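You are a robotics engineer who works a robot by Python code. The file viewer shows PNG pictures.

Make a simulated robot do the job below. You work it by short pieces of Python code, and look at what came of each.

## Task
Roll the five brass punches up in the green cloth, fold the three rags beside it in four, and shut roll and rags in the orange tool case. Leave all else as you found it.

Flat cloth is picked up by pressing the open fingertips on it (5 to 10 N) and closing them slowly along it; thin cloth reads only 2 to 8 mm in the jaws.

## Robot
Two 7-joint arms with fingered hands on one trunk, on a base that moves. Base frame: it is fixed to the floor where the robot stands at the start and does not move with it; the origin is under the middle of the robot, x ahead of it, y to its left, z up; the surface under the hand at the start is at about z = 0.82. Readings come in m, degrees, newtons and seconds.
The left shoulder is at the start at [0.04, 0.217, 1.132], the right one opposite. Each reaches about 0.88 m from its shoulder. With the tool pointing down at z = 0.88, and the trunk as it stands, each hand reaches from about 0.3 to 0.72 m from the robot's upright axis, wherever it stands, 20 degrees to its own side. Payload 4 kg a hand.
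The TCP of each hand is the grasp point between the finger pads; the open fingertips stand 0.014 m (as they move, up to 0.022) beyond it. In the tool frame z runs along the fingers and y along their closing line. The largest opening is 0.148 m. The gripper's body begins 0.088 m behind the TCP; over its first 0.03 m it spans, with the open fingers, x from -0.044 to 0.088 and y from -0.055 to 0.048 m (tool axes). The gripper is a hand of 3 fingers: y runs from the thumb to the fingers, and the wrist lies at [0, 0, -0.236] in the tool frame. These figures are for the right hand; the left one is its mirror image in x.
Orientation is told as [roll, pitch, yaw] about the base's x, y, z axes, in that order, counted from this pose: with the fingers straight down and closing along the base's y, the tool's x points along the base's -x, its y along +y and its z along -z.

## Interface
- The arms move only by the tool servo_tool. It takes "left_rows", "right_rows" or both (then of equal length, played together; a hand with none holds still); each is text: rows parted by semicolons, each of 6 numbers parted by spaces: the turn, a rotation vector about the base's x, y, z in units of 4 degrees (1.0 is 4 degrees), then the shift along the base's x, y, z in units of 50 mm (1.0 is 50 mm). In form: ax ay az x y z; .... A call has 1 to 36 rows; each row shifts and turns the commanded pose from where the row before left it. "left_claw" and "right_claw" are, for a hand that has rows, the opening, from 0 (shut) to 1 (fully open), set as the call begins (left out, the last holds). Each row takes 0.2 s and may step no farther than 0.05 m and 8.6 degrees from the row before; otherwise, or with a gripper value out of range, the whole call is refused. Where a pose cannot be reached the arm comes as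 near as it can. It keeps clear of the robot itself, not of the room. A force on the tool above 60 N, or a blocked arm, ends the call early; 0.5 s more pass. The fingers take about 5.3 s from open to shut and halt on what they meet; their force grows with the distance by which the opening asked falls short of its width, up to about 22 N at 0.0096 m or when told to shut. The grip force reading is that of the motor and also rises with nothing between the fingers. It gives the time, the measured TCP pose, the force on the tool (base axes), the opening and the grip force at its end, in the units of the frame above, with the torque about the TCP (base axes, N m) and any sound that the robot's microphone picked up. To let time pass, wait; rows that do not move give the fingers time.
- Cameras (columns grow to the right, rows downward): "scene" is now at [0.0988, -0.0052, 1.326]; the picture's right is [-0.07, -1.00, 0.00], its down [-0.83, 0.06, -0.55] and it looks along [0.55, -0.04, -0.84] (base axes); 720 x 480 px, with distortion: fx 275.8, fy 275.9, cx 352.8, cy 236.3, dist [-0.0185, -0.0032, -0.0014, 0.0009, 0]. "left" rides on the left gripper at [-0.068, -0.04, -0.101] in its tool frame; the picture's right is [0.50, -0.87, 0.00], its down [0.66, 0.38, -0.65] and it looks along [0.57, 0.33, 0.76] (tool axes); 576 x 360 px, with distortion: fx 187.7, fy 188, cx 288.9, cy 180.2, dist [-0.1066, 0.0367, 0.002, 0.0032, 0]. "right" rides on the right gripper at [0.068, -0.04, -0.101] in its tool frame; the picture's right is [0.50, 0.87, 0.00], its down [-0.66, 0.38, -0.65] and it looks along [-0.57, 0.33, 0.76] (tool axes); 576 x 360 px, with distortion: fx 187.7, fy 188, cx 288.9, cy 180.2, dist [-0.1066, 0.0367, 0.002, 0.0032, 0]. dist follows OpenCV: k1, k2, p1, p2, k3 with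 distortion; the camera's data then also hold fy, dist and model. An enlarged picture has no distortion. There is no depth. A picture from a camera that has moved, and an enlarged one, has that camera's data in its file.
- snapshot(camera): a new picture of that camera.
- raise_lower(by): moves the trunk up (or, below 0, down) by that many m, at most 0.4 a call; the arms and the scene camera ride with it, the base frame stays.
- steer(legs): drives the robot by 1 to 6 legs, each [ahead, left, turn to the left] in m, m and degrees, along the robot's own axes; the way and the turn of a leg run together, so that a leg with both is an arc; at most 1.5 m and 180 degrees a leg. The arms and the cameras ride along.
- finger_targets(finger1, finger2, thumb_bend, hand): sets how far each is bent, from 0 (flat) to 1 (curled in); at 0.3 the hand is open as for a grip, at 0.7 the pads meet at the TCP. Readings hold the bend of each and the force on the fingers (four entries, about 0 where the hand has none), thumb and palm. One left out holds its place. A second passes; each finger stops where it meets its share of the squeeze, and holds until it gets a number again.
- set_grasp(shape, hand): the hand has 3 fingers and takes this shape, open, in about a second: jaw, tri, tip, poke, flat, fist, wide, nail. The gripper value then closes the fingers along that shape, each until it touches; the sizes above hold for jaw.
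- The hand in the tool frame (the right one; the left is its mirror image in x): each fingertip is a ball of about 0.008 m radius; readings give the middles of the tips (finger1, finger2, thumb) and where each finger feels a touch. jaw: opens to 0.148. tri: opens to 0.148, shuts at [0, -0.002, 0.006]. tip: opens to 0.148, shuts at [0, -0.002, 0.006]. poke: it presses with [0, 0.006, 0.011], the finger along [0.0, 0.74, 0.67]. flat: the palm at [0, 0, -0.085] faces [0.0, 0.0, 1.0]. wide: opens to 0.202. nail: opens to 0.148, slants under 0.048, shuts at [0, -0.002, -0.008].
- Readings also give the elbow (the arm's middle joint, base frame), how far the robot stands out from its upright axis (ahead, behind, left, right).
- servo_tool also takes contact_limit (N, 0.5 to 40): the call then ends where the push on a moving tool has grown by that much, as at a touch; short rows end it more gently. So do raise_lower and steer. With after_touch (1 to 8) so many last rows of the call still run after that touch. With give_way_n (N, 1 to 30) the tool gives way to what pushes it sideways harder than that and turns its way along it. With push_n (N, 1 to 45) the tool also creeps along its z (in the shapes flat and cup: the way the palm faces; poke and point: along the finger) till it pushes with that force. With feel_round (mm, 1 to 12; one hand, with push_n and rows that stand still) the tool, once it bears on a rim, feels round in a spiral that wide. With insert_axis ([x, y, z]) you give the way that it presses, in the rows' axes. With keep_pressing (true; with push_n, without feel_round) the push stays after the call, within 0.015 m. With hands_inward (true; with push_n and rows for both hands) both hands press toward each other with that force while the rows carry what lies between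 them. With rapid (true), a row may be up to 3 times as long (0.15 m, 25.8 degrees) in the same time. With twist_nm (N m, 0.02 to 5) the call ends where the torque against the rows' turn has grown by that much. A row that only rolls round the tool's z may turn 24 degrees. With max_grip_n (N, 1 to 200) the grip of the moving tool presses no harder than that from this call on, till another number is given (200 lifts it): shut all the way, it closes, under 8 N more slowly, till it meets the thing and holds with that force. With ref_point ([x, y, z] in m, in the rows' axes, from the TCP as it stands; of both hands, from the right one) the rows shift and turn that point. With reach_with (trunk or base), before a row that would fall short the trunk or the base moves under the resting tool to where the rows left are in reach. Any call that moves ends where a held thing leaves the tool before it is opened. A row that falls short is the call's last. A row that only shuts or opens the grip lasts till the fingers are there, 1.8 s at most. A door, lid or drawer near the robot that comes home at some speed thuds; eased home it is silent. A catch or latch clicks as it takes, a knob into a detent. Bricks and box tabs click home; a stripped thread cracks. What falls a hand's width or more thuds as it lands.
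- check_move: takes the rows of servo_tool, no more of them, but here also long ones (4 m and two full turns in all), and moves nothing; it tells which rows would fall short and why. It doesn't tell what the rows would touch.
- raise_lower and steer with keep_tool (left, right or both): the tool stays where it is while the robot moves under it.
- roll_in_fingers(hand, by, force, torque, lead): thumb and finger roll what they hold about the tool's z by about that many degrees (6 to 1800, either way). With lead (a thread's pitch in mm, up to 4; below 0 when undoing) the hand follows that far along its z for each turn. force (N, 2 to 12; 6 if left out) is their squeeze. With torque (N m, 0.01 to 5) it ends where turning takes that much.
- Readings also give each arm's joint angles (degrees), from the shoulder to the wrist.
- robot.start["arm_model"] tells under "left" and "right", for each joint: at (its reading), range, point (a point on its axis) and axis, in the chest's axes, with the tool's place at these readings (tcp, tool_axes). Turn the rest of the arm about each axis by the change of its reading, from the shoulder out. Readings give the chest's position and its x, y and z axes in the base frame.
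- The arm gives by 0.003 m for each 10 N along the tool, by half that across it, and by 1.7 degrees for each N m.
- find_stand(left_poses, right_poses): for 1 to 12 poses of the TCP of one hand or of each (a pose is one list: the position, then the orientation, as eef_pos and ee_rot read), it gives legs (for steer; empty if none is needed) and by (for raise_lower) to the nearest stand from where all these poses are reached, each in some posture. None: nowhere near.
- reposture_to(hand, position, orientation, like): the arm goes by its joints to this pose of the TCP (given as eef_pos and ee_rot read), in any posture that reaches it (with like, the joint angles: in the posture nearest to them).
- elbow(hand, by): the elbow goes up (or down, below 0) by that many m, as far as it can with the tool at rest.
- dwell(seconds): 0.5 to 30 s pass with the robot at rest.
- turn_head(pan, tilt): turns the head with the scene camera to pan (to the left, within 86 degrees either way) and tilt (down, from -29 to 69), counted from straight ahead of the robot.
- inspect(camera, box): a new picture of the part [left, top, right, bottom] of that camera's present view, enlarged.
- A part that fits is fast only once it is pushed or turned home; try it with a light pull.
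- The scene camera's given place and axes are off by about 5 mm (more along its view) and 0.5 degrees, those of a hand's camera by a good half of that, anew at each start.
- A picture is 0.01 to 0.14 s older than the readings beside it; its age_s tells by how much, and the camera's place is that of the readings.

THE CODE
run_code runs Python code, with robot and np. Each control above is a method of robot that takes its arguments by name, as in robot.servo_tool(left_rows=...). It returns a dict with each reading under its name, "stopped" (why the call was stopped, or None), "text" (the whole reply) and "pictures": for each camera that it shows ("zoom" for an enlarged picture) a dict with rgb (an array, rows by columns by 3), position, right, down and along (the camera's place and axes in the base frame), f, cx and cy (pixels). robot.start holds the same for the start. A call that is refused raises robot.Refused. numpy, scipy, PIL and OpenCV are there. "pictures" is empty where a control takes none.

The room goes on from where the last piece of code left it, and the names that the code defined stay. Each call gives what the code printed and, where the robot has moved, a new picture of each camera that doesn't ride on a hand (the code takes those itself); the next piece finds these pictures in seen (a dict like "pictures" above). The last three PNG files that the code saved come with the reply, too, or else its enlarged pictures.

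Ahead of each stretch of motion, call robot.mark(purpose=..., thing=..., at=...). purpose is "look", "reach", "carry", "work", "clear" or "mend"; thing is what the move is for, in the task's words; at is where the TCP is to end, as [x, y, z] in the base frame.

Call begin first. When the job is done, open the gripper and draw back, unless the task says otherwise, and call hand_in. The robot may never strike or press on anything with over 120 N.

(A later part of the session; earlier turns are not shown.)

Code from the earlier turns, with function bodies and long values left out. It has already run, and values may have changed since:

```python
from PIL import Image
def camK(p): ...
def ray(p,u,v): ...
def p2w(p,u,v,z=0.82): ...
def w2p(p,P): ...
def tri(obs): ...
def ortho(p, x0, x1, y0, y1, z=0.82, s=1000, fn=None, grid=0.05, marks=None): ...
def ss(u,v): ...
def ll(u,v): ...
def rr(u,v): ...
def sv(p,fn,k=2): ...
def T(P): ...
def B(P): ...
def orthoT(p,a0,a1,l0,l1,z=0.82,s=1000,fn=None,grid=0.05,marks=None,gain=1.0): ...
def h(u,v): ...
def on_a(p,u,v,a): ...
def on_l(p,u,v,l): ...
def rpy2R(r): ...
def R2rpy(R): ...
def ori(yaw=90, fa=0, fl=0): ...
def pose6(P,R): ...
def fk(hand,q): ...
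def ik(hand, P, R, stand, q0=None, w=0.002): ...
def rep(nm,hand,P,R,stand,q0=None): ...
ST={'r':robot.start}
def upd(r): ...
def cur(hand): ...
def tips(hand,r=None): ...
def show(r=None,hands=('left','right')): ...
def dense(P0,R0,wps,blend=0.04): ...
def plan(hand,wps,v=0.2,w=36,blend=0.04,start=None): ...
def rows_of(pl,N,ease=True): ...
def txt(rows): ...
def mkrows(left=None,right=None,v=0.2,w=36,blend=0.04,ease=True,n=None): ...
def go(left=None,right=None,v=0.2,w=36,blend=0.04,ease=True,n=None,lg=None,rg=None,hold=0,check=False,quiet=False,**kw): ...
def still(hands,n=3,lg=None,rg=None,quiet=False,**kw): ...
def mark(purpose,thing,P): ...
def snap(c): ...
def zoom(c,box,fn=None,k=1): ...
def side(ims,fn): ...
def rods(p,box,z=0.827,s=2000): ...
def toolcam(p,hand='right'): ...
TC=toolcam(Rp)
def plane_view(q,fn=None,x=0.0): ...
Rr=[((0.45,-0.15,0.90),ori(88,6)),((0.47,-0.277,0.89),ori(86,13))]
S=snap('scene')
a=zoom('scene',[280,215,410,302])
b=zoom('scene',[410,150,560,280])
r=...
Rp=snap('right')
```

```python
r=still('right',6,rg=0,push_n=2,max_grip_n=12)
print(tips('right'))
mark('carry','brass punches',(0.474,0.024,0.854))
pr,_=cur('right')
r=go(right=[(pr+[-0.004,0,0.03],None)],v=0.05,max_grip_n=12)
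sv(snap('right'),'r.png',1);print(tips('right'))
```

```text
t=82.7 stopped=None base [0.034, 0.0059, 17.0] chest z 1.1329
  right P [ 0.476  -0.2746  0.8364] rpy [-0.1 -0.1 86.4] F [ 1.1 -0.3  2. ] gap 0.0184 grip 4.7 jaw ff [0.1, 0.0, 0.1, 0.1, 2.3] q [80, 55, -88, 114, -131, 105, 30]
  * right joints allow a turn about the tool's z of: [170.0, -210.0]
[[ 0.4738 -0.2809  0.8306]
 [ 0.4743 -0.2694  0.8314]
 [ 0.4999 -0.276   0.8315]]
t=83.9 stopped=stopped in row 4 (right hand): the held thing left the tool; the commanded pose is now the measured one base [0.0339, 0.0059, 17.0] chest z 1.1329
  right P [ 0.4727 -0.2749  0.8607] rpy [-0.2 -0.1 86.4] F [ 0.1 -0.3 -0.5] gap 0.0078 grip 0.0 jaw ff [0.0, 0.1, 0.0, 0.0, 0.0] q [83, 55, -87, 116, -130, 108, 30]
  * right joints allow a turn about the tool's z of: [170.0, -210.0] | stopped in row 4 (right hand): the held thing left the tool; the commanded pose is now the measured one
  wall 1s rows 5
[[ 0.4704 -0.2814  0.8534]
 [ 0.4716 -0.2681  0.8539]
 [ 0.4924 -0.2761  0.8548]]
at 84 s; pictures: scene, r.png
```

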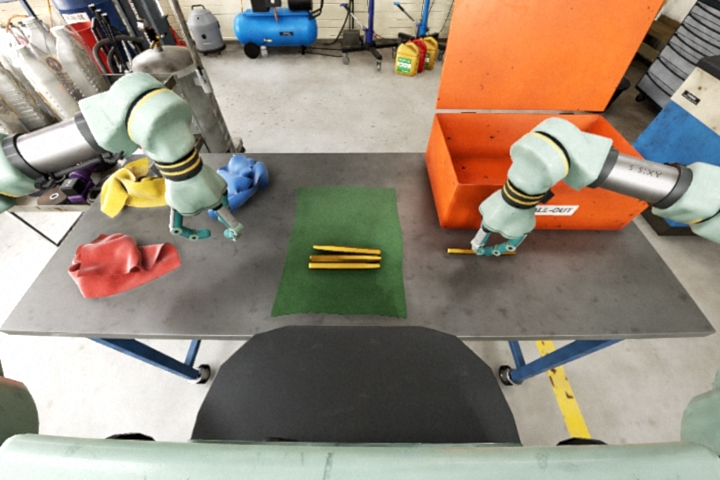

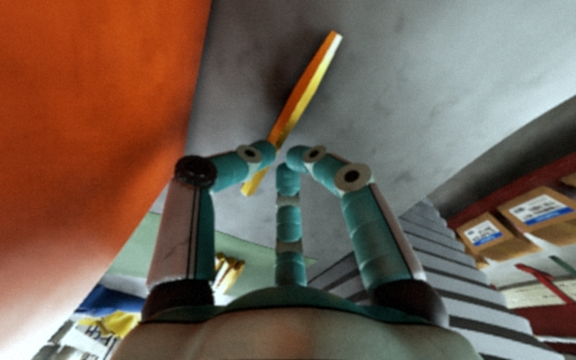

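```python
mark('mend','brass punches',(0.481,-0.275,0.845))
r=go(right=[((0.445,-0.275,0.865),ori(86.5))],v=0.1)
upd(robot.set_grasp(shape='nail',hand='right'))
r=still('right',14,rg=0.036)
Rp=snap('right');S=snap('scene');rods(S,(0.42,0.545,-0.4,-0.15));orthoT(Rp,0.42,0.57,-0.38,-0.18,z=0.828,s=3500,grid=0.01,marks=tips('right'),fn='o.png')
```

```text
t=85.1 stopped=None base [0.034, 0.0059, 17.0] chest z 1.1329
  right P [ 0.4455 -0.275   0.8645] rpy [-0.1 -0.1 86.4] F [ 0.4 -0.3 -0.4] gap 0.0 grip 3.5 jaw ff [0.0, 0.1, 0.1, 0.0, 0.0] q [83, 58, -87, 122, -130, 108, 33]
  * right joints allow a turn about the tool's z of: [170.0, -220.0]
  wall 1s rows 3
t=91.4 stopped=None base [0.034, 0.0059, 17.0] chest z 1.1329
  right P [ 0.4455 -0.275   0.8646] rpy [-0.1 -0.1 86.4] F [ 0.5 -0.3 -0.4] gap 0.0362 grip 0.2 nail ff [0.0, 0.0, 0.0, 0.0, 0.0] q [83, 58, -87, 122, -130, 108, 33]
  * right joints allow a turn about the tool's z of: [170.0, -220.0]
  rod c [ 0.49   -0.2356] ends [ 0.4898 -0.2082] [ 0.4901 -0.2693] dir 90.2 len 0.061 w 0.0158
  rod c [ 0.4834 -0.3338] ends [ 0.4832 -0.2972] [ 0.4836 -0.3668] dir 90.3 len 0.070 w 0.0122
at 91 s; pictures: scene, o.png
```

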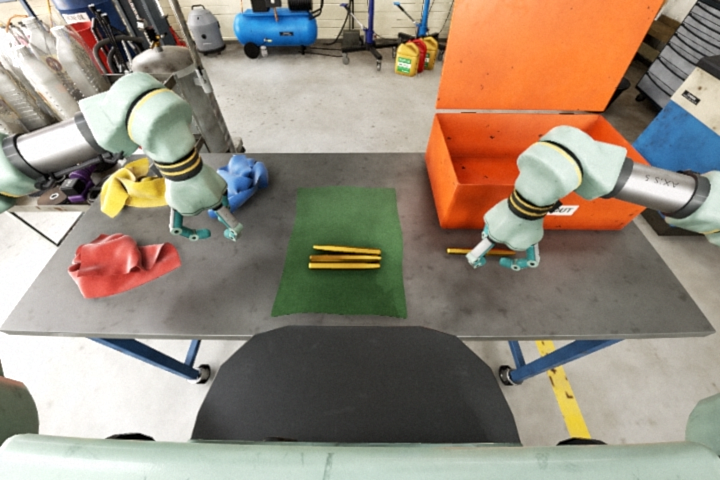

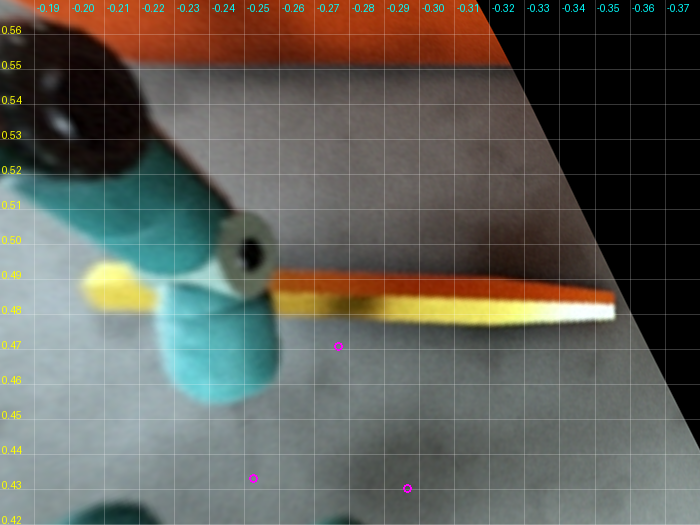

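```python
r=go(right=[((0.479,-0.275,0.852),ori(87.7,1)),((0.479,-0.275,0.824),ori(87.7,1))],v=0.07,blend=0.012)
r=still('right',3,push_n=3)
r=still('right',6,rg=0,push_n=3,max_grip_n=14)
print(tips('right'))
mark('carry','brass punches',(0.474,0.024,0.844))
pr,_=cur('right')
r=go(right=[(pr+[-0.004,0,0.03],None)],v=0.05,max_grip_n=14)
sv(snap('right'),'r.png',1);print(tips('right'))
```

```text
t=93.2 stopped=None base [0.034, 0.0059, 17.0] chest z 1.1329
  right P [ 0.4785 -0.2751  0.8243] rpy [-0.7 -0.1 87.7] F [ 0.4 -0.   0.5] gap 0.0362 grip 0.1 nail ff [0.1, 0.1, 0.1, 0.0, 0.0] q [78, 55, -88, 114, -132, 103, 30]
  * right joints allow a turn about the tool's z of: [170.0, -210.0]
  wall 2s rows 7
t=94.1 stopped=None base [0.034, 0.0059, 17.0] chest z 1.1329
  right P [ 0.4786 -0.2752  0.8216] rpy [-0.7 -0.1 87.7] F [0.1 0.1 0.5] gap 0.0362 grip 0.1 nail ff [0.1, 0.0, 0.0, 0.1, 0.1] q [78, 55, -88, 114, -132, 103, 30]
  * right joints allow a turn about the tool's z of: [170.0, -220.0]
t=97.2 stopped=None base [0.034, 0.0059, 17.0] chest z 1.1329
  right P [ 0.4783 -0.2749  0.8215] rpy [-0.8 -0.1 87.7] F [-0.8  0.1  3.5] gap 0.0116 grip 4.3 nail ff [7.6, 8.5, 0.0, 0.1, 7.1] q [78, 55, -88, 114, -132, 102, 30]
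  * right joints allow a turn about the tool's z of: [170.0, -220.0]
[[ 0.4728 -0.2817  0.8297]
 [ 0.4736 -0.2675  0.829 ]
 [ 0.5003 -0.2764  0.8297]]
t=98.8 stopped=None base [0.034, 0.0059, 17.0] chest z 1.1329
  right P [ 0.4748 -0.2751  0.8506] rpy [-0.7 -0.2 87.7] F [-0.1 -0.2 -2.2] gap 0.0104 grip 5.1 nail ff [6.2, 0.0, 0.0, 0.0, 4.9] q [82, 55, -87, 116, -131, 106, 29]
  * right joints allow a turn about the tool's z of: [170.0, -210.0]
  wall 2s rows 5
[[ 0.4692 -0.2811  0.8589]
 [ 0.4706 -0.2676  0.859 ]
 [ 0.4955 -0.276   0.8592]]
at 99 s; pictures: scene, r.png
```

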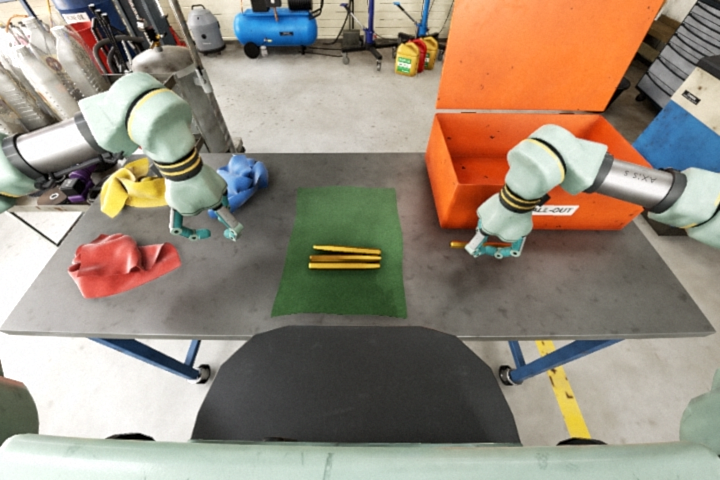

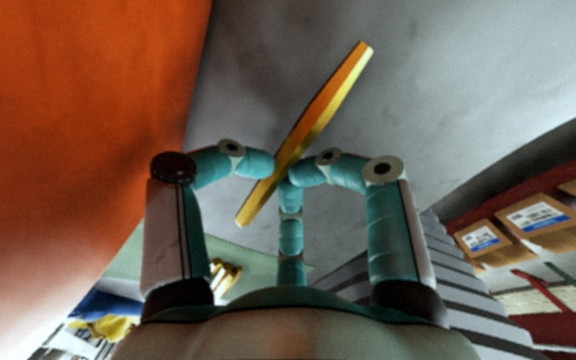

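```python
r=go(right=[((0.465,-0.2,0.885),ori(88)),((0.471,0.026,0.882),ori(88.5)),((0.471,0.026,0.8505),ori(88.5))],v=0.18,blend=0.03,hold=1)
mark('clear','brass punches',(0.40,-0.11,0.90))
r=still('right',3,rg=0.034)
r=go(right=[((0.471,0.026,0.895),ori(88.5)),((0.41,-0.10,0.91),ori(90))],v=0.18,blend=0.03)
mark('reach','green cloth',(0.355,-0.06,0.84))
upd(robot.set_grasp(shape='jaw',hand='right'));upd(robot.set_grasp(shape='jaw',hand='left'))
S=snap('scene');zoom('scene',[260,215,420,330],'z.png');sv(snap('right'),'r.png',2)
```

```text
t=102.3 stopped=None base [0.034, 0.0059, 17.0] chest z 1.1329
  right P [0.4711 0.0263 0.8506] rpy [-0.2  0.3 88.4] F [ 0.1 -0.1 -1. ] gap 0.0104 grip 4.7 nail ff [6.1, 0.0, 0.1, 0.0, 4.8] q [82, 10, -88, 100, -135, 113, 54]
  * right joints allow a turn about the tool's z of: [140.0, -240.0]
  wall 4s rows 13
t=103.6 stopped=None base [0.034, 0.0059, 17.0] chest z 1.1329
  right P [0.4711 0.0262 0.8512] rpy [-0.3  0.3 88.5] F [-0.3 -0.2  0.3] gap 0.0341 grip 0.0 nail ff [0.0, 0.0, 0.0, 0.0, 0.1] q [82, 10, -88, 100, -135, 113, 54]
  * right joints allow a turn about the tool's z of: [140.0, -240.0]
t=105.9 stopped=None base [0.034, 0.0059, 17.0] chest z 1.1325
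  right P [ 0.4096 -0.101   0.9099] rpy [-0.1  0.2 89.9] F [ 0.3  0.6 -0.2] gap 0.0341 grip 0.1 nail ff [0.1, 0.1, 0.1, 0.0, 0.0] q [86, 31, -82, 127, -130, 119, 56]
  * right joints allow a turn about the tool's z of: [140.0, -240.0]
  wall 2s rows 7
at 108 s; pictures: scene, z.png, r.png
```

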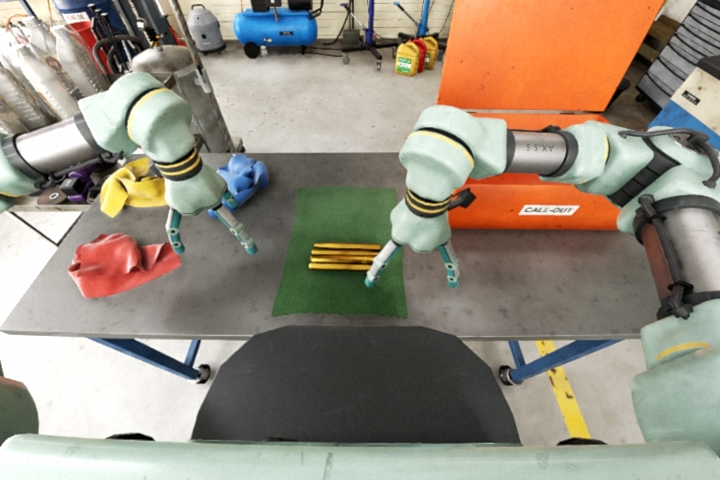

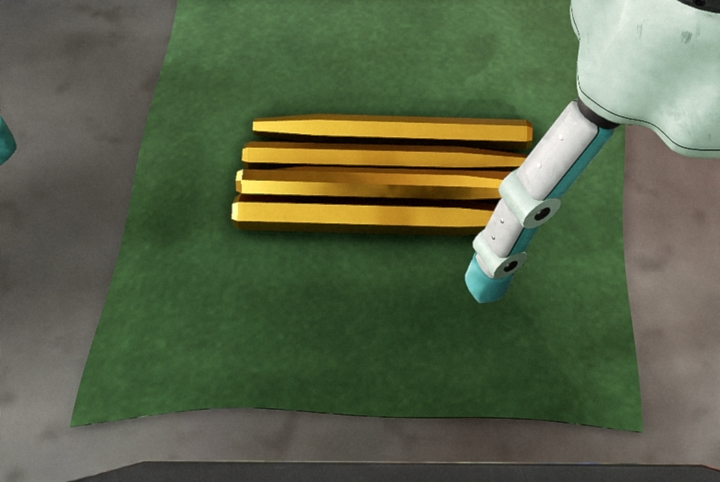

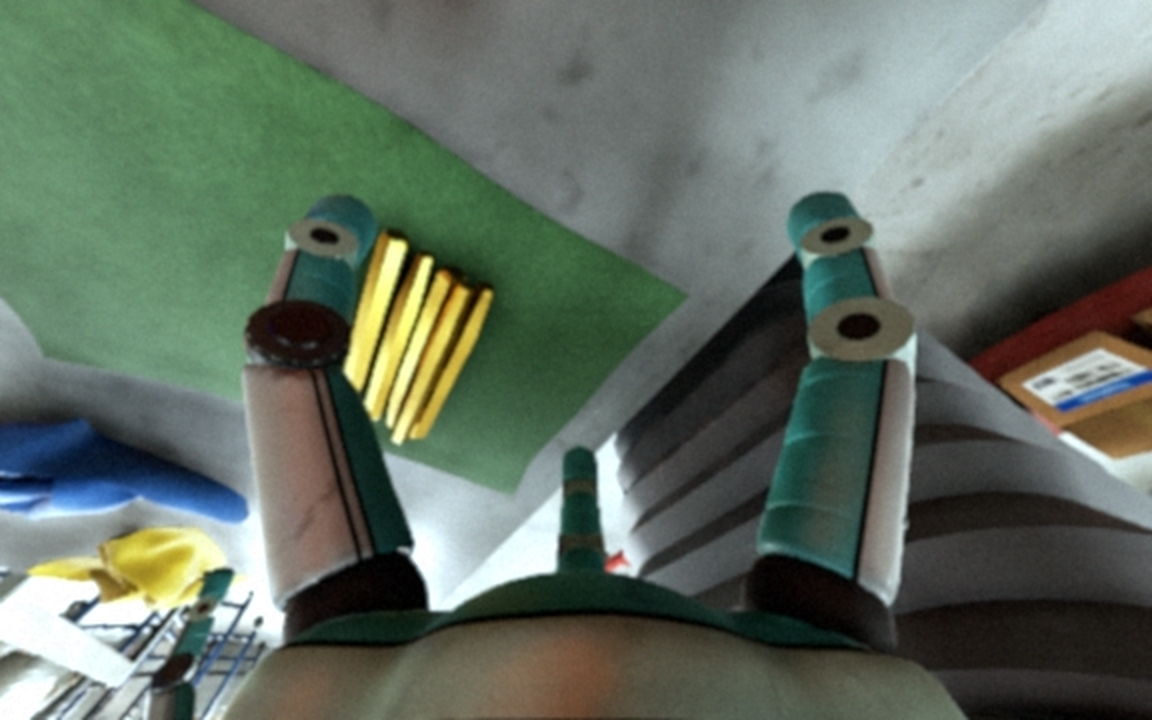

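```python
mark('reach','green cloth',(0.356,-0.062,0.84))
L=[((0.39,0.13,0.89),ori(90)),((0.358,0.105,0.87),ori(90)),((0.358,0.105,0.85),ori(90))]
Rr=[((0.37,-0.07,0.885),ori(90)),((0.356,-0.062,0.87),ori(90)),((0.356,-0.062,0.85),ori(90))]
go(left=L,right=Rr,check=True)
r=go(left=L,right=Rr,lg=0.03,rg=0.03,n=21,blend=0.02)
Lp=snap('left');Rp=snap('right')
I1=orthoT(Lp,0.29,0.46,0.02,0.19,z=0.823,s=3500,grid=0.01,marks=tips('left'));I2=orthoT(Rp,0.29,0.46,-0.14,0.03,z=0.823,s=3500,grid=0.01,marks=tips('right'));side([I1,I2],'o.png');print(tips('left'),tips('right'))
```

```text
check 8 every row is in reach
left fingertips at the last pose, as now bent (base frame): [[0.254, 0.258, 0.844], [0.294, 0.126, 0.843], [0.389, 0.227, 0.844]]
right fingertips at the last pose, as now bent (base frame): [[0.34, -0.036, 0.844], [0.299, 0.099, 0.844], [0.437, 0.067, 0.844]]
t=112.5 stopped=None base [0.034, 0.0059, 17.0] chest z 1.1325
  left P [0.358  0.1044 0.8498] rpy [-0.1 -0.1 90.1] F [ 0.7 -0.  -0.1] gap 0.0298 grip 0.0 jaw ff [0.0, 0.0, 0.0, 0.0, 0.0] q [76, 31, -85, 137, -141, 120, 63]
  right P [ 0.3559 -0.0626  0.8499] rpy [ 0.1 -0.1 90.3] F [ 0.4 -0.2  0.3] gap 0.0307 grip 0.0 jaw ff [0.0, 0.0, 0.1, 0.0, 0.0] q [78, 23, -87, 133, -139, 118, 69]
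  * left joints allow a turn about the tool's z of: [270.0, -130.0] | right joints allow a turn about the tool's z of: [120.0, -270.0]
  wall 5s rows 21
[[0.3467 0.1245 0.8441]
 [0.3468 0.084  0.8439]
 [0.3818 0.1045 0.8441]] [[ 0.3448 -0.0829  0.8439]
 [ 0.3451 -0.0428  0.8439]
 [ 0.3797 -0.0625  0.8452]]
at 113 s; pictures: scene, o.png
```

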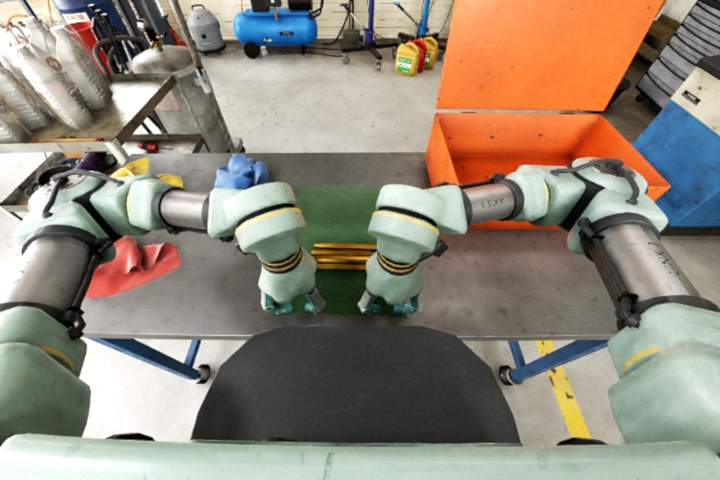

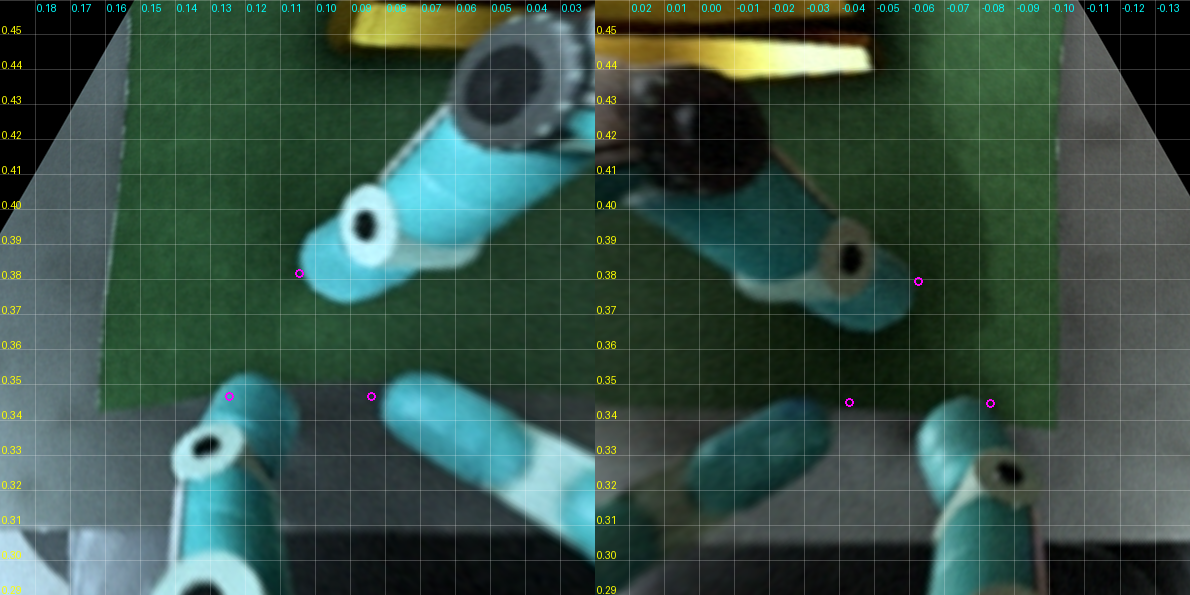

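```python
r=go(left=[((0.364,0.105,0.839),ori(89))],right=[((0.359,-0.062,0.839),ori(88))],v=0.04)
r=still(('left','right'),4,push_n=7)
print(tips('left'),tips('right'))
mark('work','green cloth',(0.359,-0.062,0.837))
r=still(('left','right'),8,lg=0,rg=0,push_n=7,max_grip_n=200)
print(tips('left'),tips('right'))
def handviews(fn='o.png',box=(200,90,380,250),hands=('left','right')):
    side([Image.fromarray(zoom(c,box)['rgb']) for c in hands],fn)
handviews()
```

```text
t=113.6 stopped=None base [0.034, 0.0059, 17.0] chest z 1.1325
  left P [0.3645 0.105  0.8388] rpy [ 0.  -0.1 88.9] F [0.1 0.7 0.8] gap 0.0298 grip 0.0 jaw ff [0.1, 0.1, 0.0, 0.0, 0.0] q [75, 32, -86, 135, -142, 119, 61]
  right P [ 0.3591 -0.0617  0.8391] rpy [ 0.2 -0.1 88.1] F [ 0.1 -0.3  0.5] gap 0.0307 grip 0.0 jaw ff [0.1, 0.1, 0.1, 0.1, 0.1] q [77, 23, -88, 132, -140, 117, 70]
  * left joints allow a turn about the tool's z of: [270.0, -130.0] | right joints allow a turn about the tool's z of: [120.0, -270.0]
  wall 2s rows 3
t=114.9 stopped=None base [0.0339, 0.0059, 17.0] chest z 1.1326
  left P [0.3643 0.1049 0.8355] rpy [-0.2  0.  88.9] F [1.4 0.3 8.5] gap 0.0302 grip 0.0 jaw ff [0.0, 0.0, 0.1, 0.0, 0.0] q [75, 32, -86, 135, -142, 118, 61]
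  right P [ 0.3589 -0.061   0.8355] rpy [ 0.3 -0.2 88.2] F [0.1 0.1 7.9] gap 0.0314 grip 0.1 jaw ff [0.0, 0.0, 0.1, 0.0, 0.0] q [77, 23, -88, 132, -141, 117, 70]
  * left joints allow a turn about the tool's z of: [270.0, -130.0] | right joints allow a turn about the tool's z of: [120.0, -280.0]
[[0.3545 0.1256 0.8301]
 [0.3526 0.0847 0.8297]
 [0.388  0.1045 0.8299]] [[ 0.3479 -0.0793  0.8295]
 [ 0.3488 -0.0408  0.8295]
 [ 0.3826 -0.0618  0.8307]]
t=119.5 stopped=None base [0.034, 0.0059, 17.0] chest z 1.1326
  left P [0.3646 0.1046 0.8337] rpy [-0.3  0.  88.9] F [ 0.6 -0.4  6.8] gap 0.0092 grip 21.8 jaw ff [0.1, 0.0, 0.1, 0.0, 0.0] q [75, 32, -86, 135, -143, 118, 61]
  right P [ 0.3597 -0.0609  0.8338] rpy [ 0.1 -0.1 88.1] F [ 0.6 -0.2  7.1] gap 0.0072 grip 22.0 jaw ff [0.1, 0.1, 0.0, 0.1, 0.0] q [76, 23, -89, 131, -141, 117, 70]
  * left joints allow a turn about the tool's z of: [270.0, -130.0] | right joints allow a turn about the tool's z of: [120.0, -280.0]
[[0.3638 0.1029 0.8296]
 [0.3592 0.0928 0.8312]
 [0.3737 0.1051 0.8295]] [[ 0.3576 -0.0579  0.8312]
 [ 0.3535 -0.0489  0.8319]
 [ 0.3669 -0.0607  0.8296]]
at 120 s; pictures: scene, o.png
```

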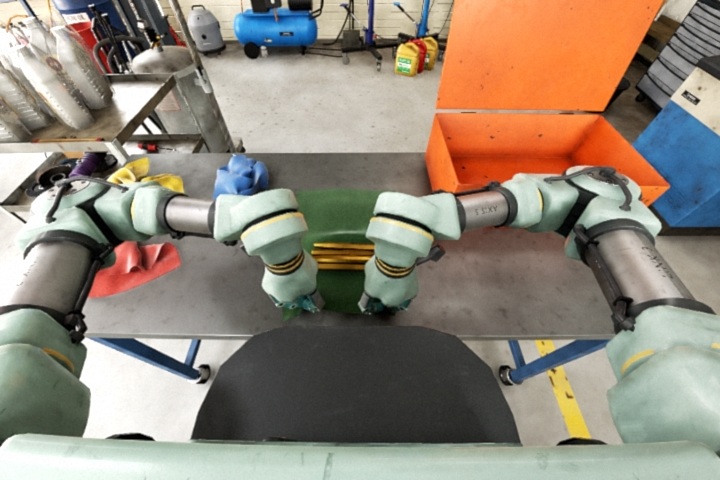

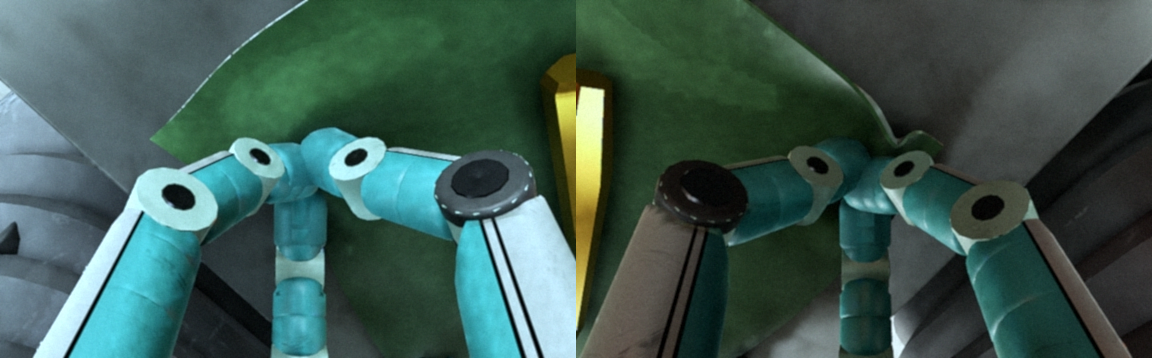

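```python
mark('work','green cloth',(0.52,-0.061,0.865))
r=go(left=[((0.366,0.1045,0.85),ori(89)),((0.385,0.1045,0.875),ori(89.5,-3))],right=[((0.361,-0.061,0.85),ori(88)),((0.383,-0.061,0.875),ori(89,-3))],v=0.06,blend=0.01)
side([Image.fromarray(snap(c)['rgb']) for c in ('left','right')],'o.png');handviews('o2.png')
```

```text
t=120.6 stopped=stopped in row 4 (left hand): the held thing left the tool; the commanded pose is now the measured one base [0.0339, 0.0059, 17.0] chest z 1.1325
  left P [0.3728 0.1054 0.8575] rpy [ 1.4  0.  88.9] F [0.4 0.8 0.1] gap 0.0041 grip 0.1 jaw ff [0.1, 0.1, 0.0, 0.0, 0.0] q [78, 32, -84, 133, -137, 119, 58]
  right P [ 0.369  -0.0616  0.8573] rpy [ 1.3 -0.  88.1] F [-0.   0.2 -0.4] gap 0.007 grip 22.1 jaw ff [0.1, 0.0, 0.0, 0.0, 0.1] q [79, 24, -86, 130, -137, 118, 68]
  * left joints allow a turn about the tool's z of: [250.0, -140.0] | right joints allow a turn about the tool's z of: [130.0, -260.0] | stopped in row 4 (left hand): the held thing left the tool; the commanded pose is now the measured one
  wall 6s rows 6
at 121 s; pictures: scene, o.png, o2.png
```

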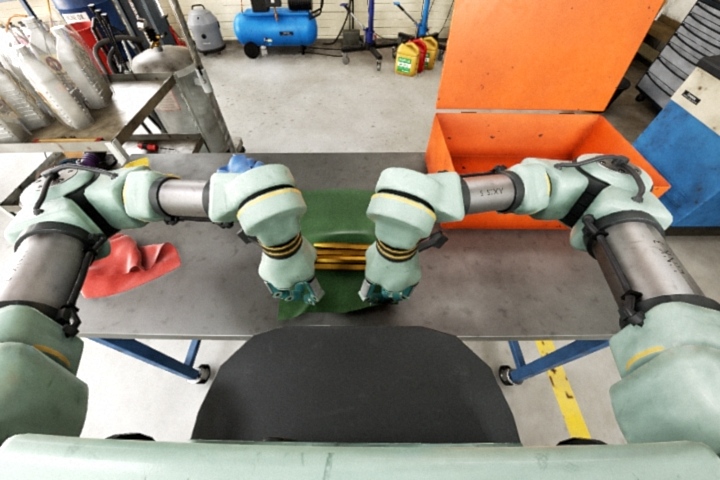

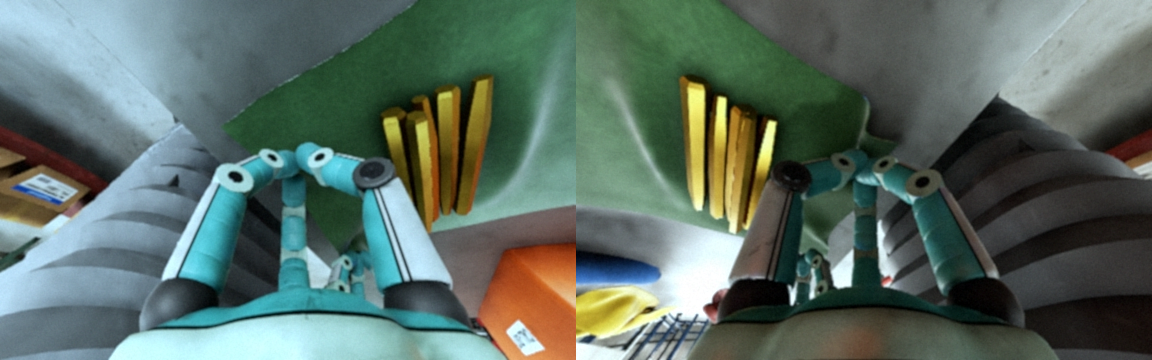

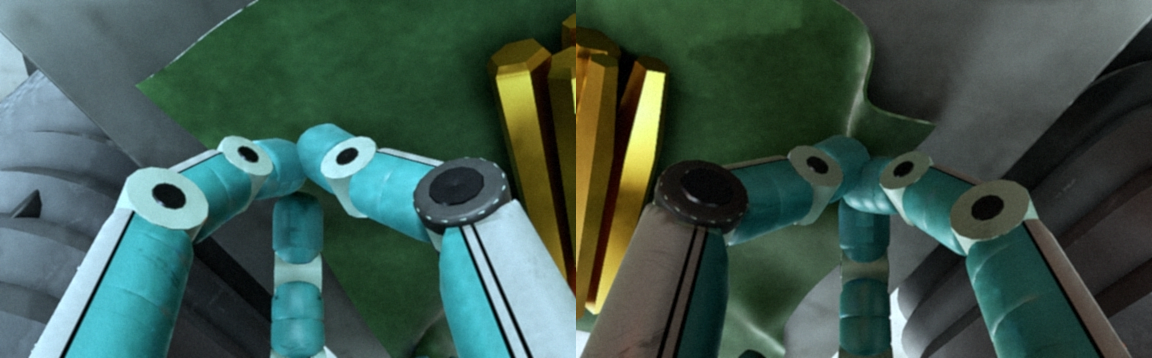

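```python
show();print(tips('left'),tips('right'))
Lp=snap('left');Rp=snap('right')
I1=orthoT(Lp,0.29,0.62,-0.05,0.22,z=0.823,s=2400,grid=0.02,marks=tips('left'),gain=1.4);I2=orthoT(Rp,0.29,0.62,-0.16,0.11,z=0.823,s=2400,grid=0.02,marks=tips('right'),gain=1.4);side([I1,I2],'o.png')
zoom('scene',[250,180,450,335],'z.png',2)
```

```text
t=120.6 stopped=stopped in row 4 (left hand): the held thing left the tool; the commanded pose is now the measured one base [0.0339, 0.0059, 17.0] chest z 1.1325
  left P [0.3728 0.1054 0.8575] rpy [ 1.4  0.  88.9] F [0.4 0.8 0.1] gap 0.0041 grip 0.1 jaw ff [0.1, 0.1, 0.0, 0.0, 0.0] q [78, 32, -84, 133, -137, 119, 58]
  right P [ 0.369  -0.0616  0.8573] rpy [ 1.3 -0.  88.1] F [-0.   0.2 -0.4] gap 0.007 grip 22.1 jaw ff [0.1, 0.0, 0.0, 0.0, 0.1] q [79, 24, -86, 130, -137, 118, 68]
  * left joints allow a turn about the tool's z of: [250.0, -140.0] | right joints allow a turn about the tool's z of: [130.0, -260.0] | stopped in row 4 (left hand): the held thing left the tool; the commanded pose is now the measured one
[[0.3677 0.1066 0.8524]
 [0.3626 0.0897 0.8526]
 [0.3817 0.1052 0.8514]] [[ 0.3676 -0.0588  0.8534]
 [ 0.3635 -0.0487  0.8555]
 [ 0.3761 -0.0614  0.8529]]
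at 121 s; pictures: o.png, z.png
```

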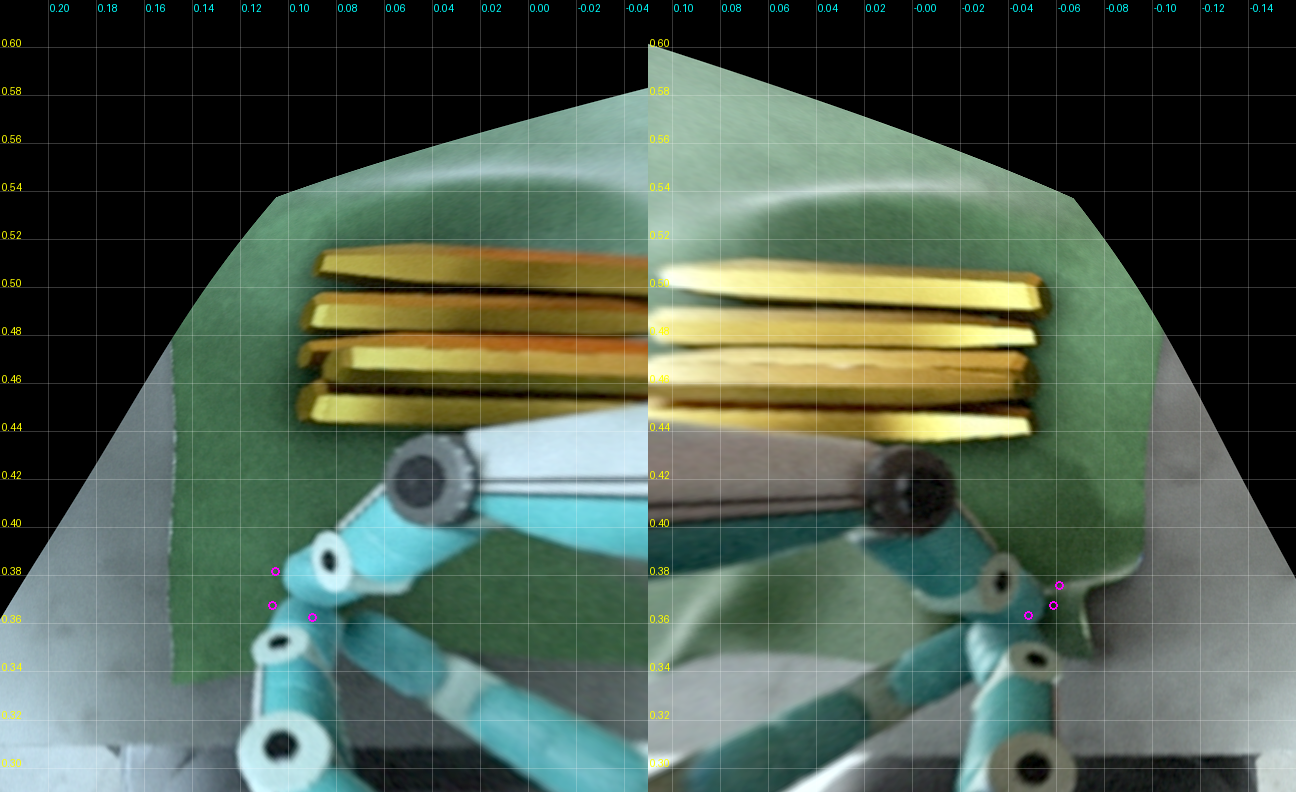

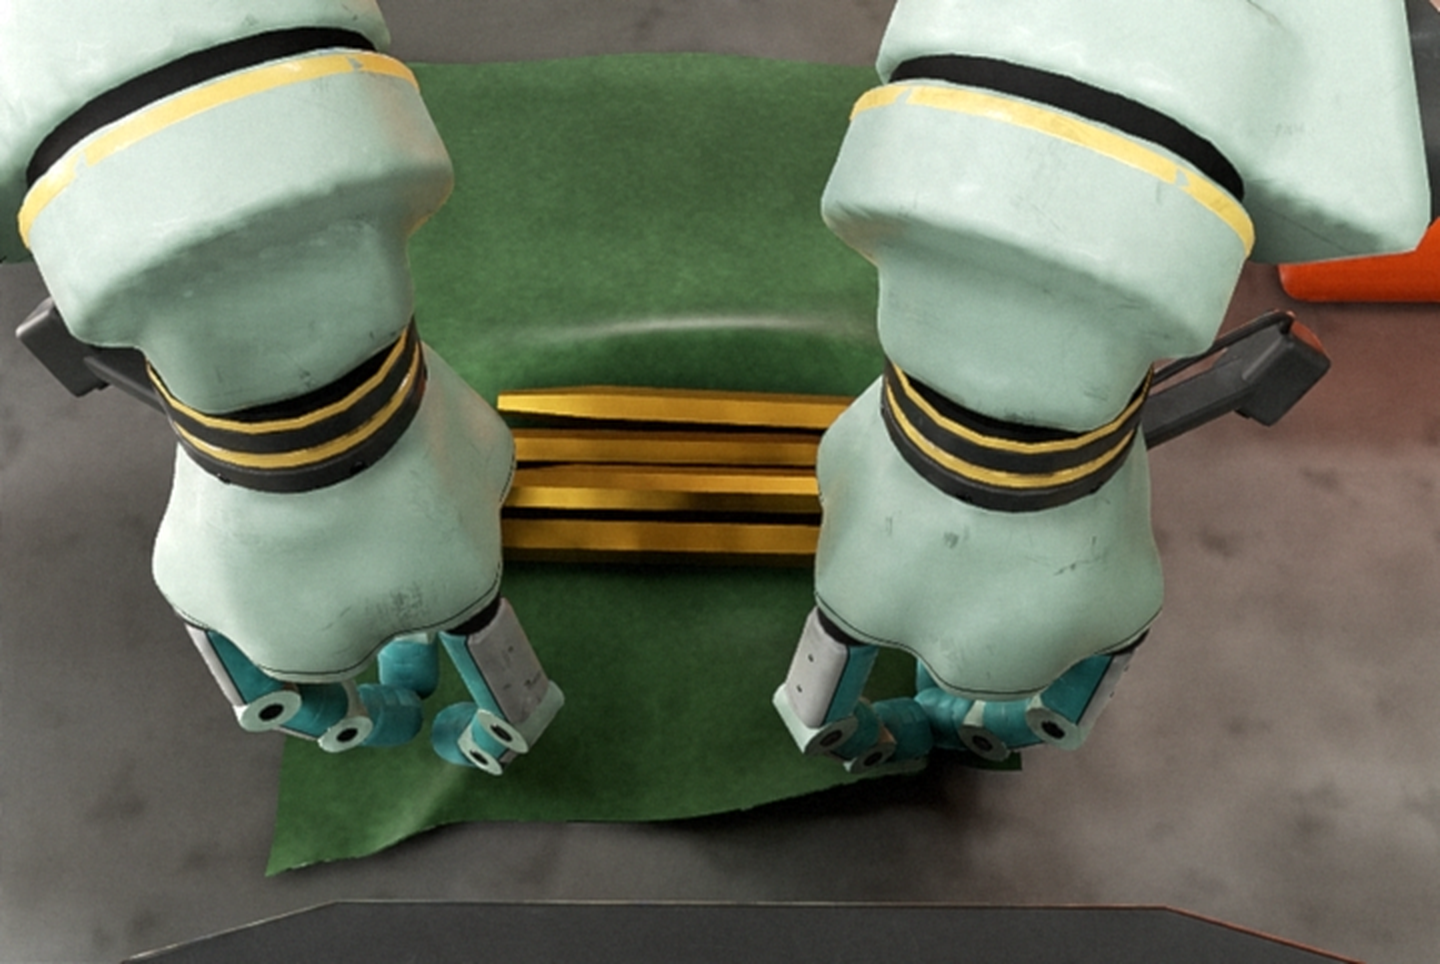

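```python
mark('mend','green cloth',(0.37,0.105,0.836))
r=go(left=[((0.37,0.105,0.842),ori(90))],v=0.03,lg=0.042,n=7)
r=still('left',5,push_n=8)
print(tips('left'))
r=still('left',10,lg=0,push_n=8)
print(tips('left'))
handviews('o.png',hands=('left',));zoom('scene',[250,250,370,335],'z.png',1)
```

```text
t=122.7 stopped=None base [0.034, 0.0059, 17.0] chest z 1.1325
  left P [0.3695 0.1053 0.8419] rpy [ 0.1  0.1 89.9] F [0.2 0.7 0. ] gap 0.0414 grip 0.1 jaw ff [0.1, 0.0, 0.0, 0.1, 0.0] q [76, 32, -85, 134, -141, 118, 61]
  * left joints allow a turn about the tool's z of: [260.0, -130.0]
  wall 10s rows 7
t=124.1 stopped=None base [0.0339, 0.0059, 17.0] chest z 1.1326
  left P [0.3698 0.1049 0.8355] rpy [ 0.   0.2 90. ] F [0.1 1.2 8.8] gap 0.042 grip 0.2 jaw ff [0.1, 0.0, 0.1, 0.1, 0.1] q [75, 32, -86, 134, -142, 118, 61]
  * left joints allow a turn about the tool's z of: [270.0, -130.0]
[[0.3555 0.1303 0.8296]
 [0.3559 0.0805 0.8295]
 [0.3992 0.1044 0.8291]]
t=125.8 stopped=stopped in row 1 (right hand): the held thing left the tool; the commanded pose is now the measured one base [0.034, 0.0059, 17.0] chest z 1.1325
  left P [0.3725 0.1037 0.8368] rpy [-0.4  0.4 90. ] F [1.6 0.  4.2] gap 0.0042 grip 0.1 jaw ff [0.0, 0.0, 0.0, 0.1, 0.1] q [75, 32, -86, 134, -142, 118, 61]
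  * left joints allow a turn about the tool's z of: [270.0, -130.0] | stopped in row 1 (right hand): the held thing left the tool; the commanded pose is now the measured one
[[0.3661 0.1132 0.8311]
 [0.3649 0.0916 0.8295]
 [0.3853 0.1031 0.8307]]
at 126 s; pictures: scene, o.png, z.png
```

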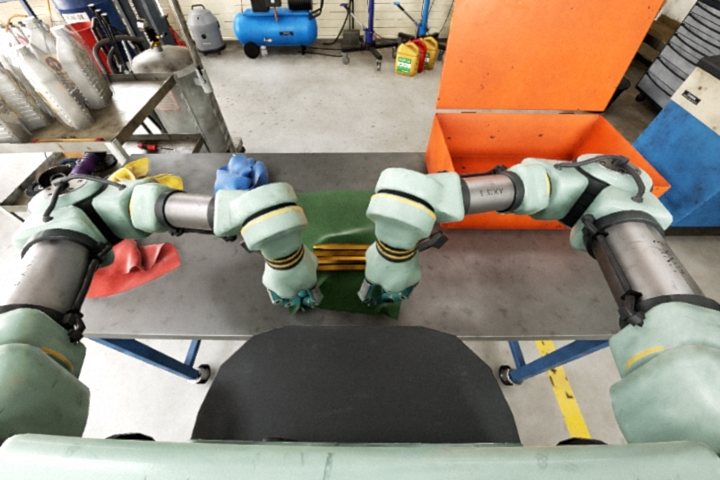

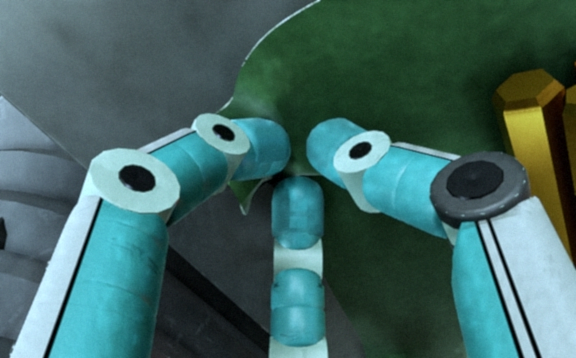

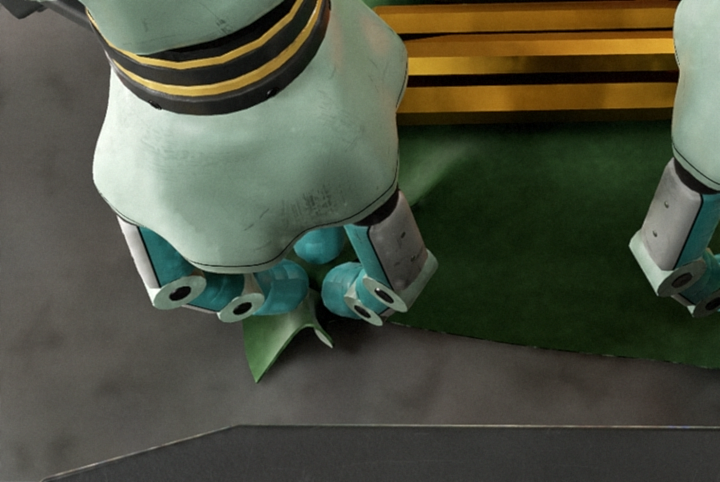

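```python
show();print(tips('left'),tips('right'));print(ST['r']['text'])
Lp=snap('left');Rp=snap('right')
I1=orthoT(Lp,0.29,0.5,0.0,0.2,z=0.823,s=3200,grid=0.02,marks=tips('left'),gain=1.4);I2=orthoT(Rp,0.29,0.5,-0.14,0.06,z=0.823,s=3200,grid=0.02,marks=tips('right'),gain=1.4);side([I1,I2],'o.png')
zoom('scene',[250,180,450,335],'z.png',2)
```

```text
t=125.8 stopped=stopped in row 1 (right hand): the held thing left the tool; the commanded pose is now the measured one base [0.034, 0.0059, 17.0] chest z 1.1325
  left P [0.3725 0.1037 0.8368] rpy [-0.4  0.4 90. ] F [1.6 0.  4.2] gap 0.0042 grip 0.1 jaw ff [0.0, 0.0, 0.0, 0.1, 0.1] q [75, 32, -86, 134, -142, 118, 61]
  right P [ 0.3689 -0.0615  0.8571] rpy [ 1.3 -0.  88.1] F [-0.3  0.1 -0.8] gap 0.0016 grip 0.0 jaw ff [0.1, 0.0, 0.0, 0.0, 0.1] q [79, 24, -86, 130, -137, 118, 68]
  * left joints allow a turn about the tool's z of: [270.0, -130.0] | stopped in row 1 (right hand): the held thing left the tool; the commanded pose is now the measured one
[[0.3661 0.1132 0.8311]
 [0.3649 0.0916 0.8295]
 [0.3853 0.1031 0.8307]] [[ 0.3659 -0.0595  0.8517]
 [ 0.3602 -0.0455  0.8521]
 [ 0.3776 -0.0614  0.8506]]
time_s: 125.8
left_eef_pos: [0.3266, 0.2069, 0.8368]
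left_ee_rot: [-0.4, 0.4, 106.8]
left_wrist_force: [1.5, 0.5, 4.2]
left_wrist_torque: [-0.14, -0.1, 0.0]
left_finger_gap: 0.0042
left_grasp_force: 0.1
left_shape: jaw
left_bend: [0.68, 0.66, 0.7]
left_finger forces: [0.0, 0.0, 0.0, 0.1, 0.1, 0.0]
left_fingertips: [[-0.0096, 0.0064, 0.0056], [0.012, 0.0076, 0.0073], [0.0005, -0.0128, 0.0062]]
left_joint angles: [75.2, 32.0, -85.8, 133.8, -142.0, 117.7, 61.0]
left_elbow: [0.261, 0.479, 1.052]
right_eef_pos: [0.3709, 0.0477, 0.8571]
right_ee_rot: [1.3, 0.0, 104.9]
right_wrist_force: [-0.3, 0.0, -0.8]
right_wrist_torque: [-0.01, -0.07, -0.01]
right_finger_gap: 0.0016
right_grasp_force: 0.0
right_shape: jaw
right_bend: [0.73, 0.64, 0.7]
right_finger forces: [0.1, 0.0, 0.0, 0.0, 0.1, 0.0]
right_fingertips: [[-0.0019, 0.0029, 0.0055], [-0.0157, 0.0091, 0.0052], [-0.0004, -0.0089, 0.0063]]
right_joint angles: [79.1, 23.5, -86.0, 129.7, -136.6, 117.8, 67.8]
right_elbow: [0.494, -0.202, 1.07]
left joints allow a turn about the tool's z of: [270.0, -130.0]
trunk travel left (down, up): [-0.304, 0.202]
robot x, y, heading: [0.034, 0.0059, 17.0]
stands out: [0.45, 0.28, 0.45, 0.4]
chest position: [0.0374, 0.0094, 1.1325]
chest axes: [[0.9572, 0.2894, -0.0044], [-0.2895, 0.9572, -0.0001], [0.0042, 0.0014, 1.0]]
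head pan, tilt: [-0.1, 52.0]
stopped in row 1 (right hand): the held thing left the tool; the commanded pose is now the measured one
at 127 s; pictures: o.png, z.png
```

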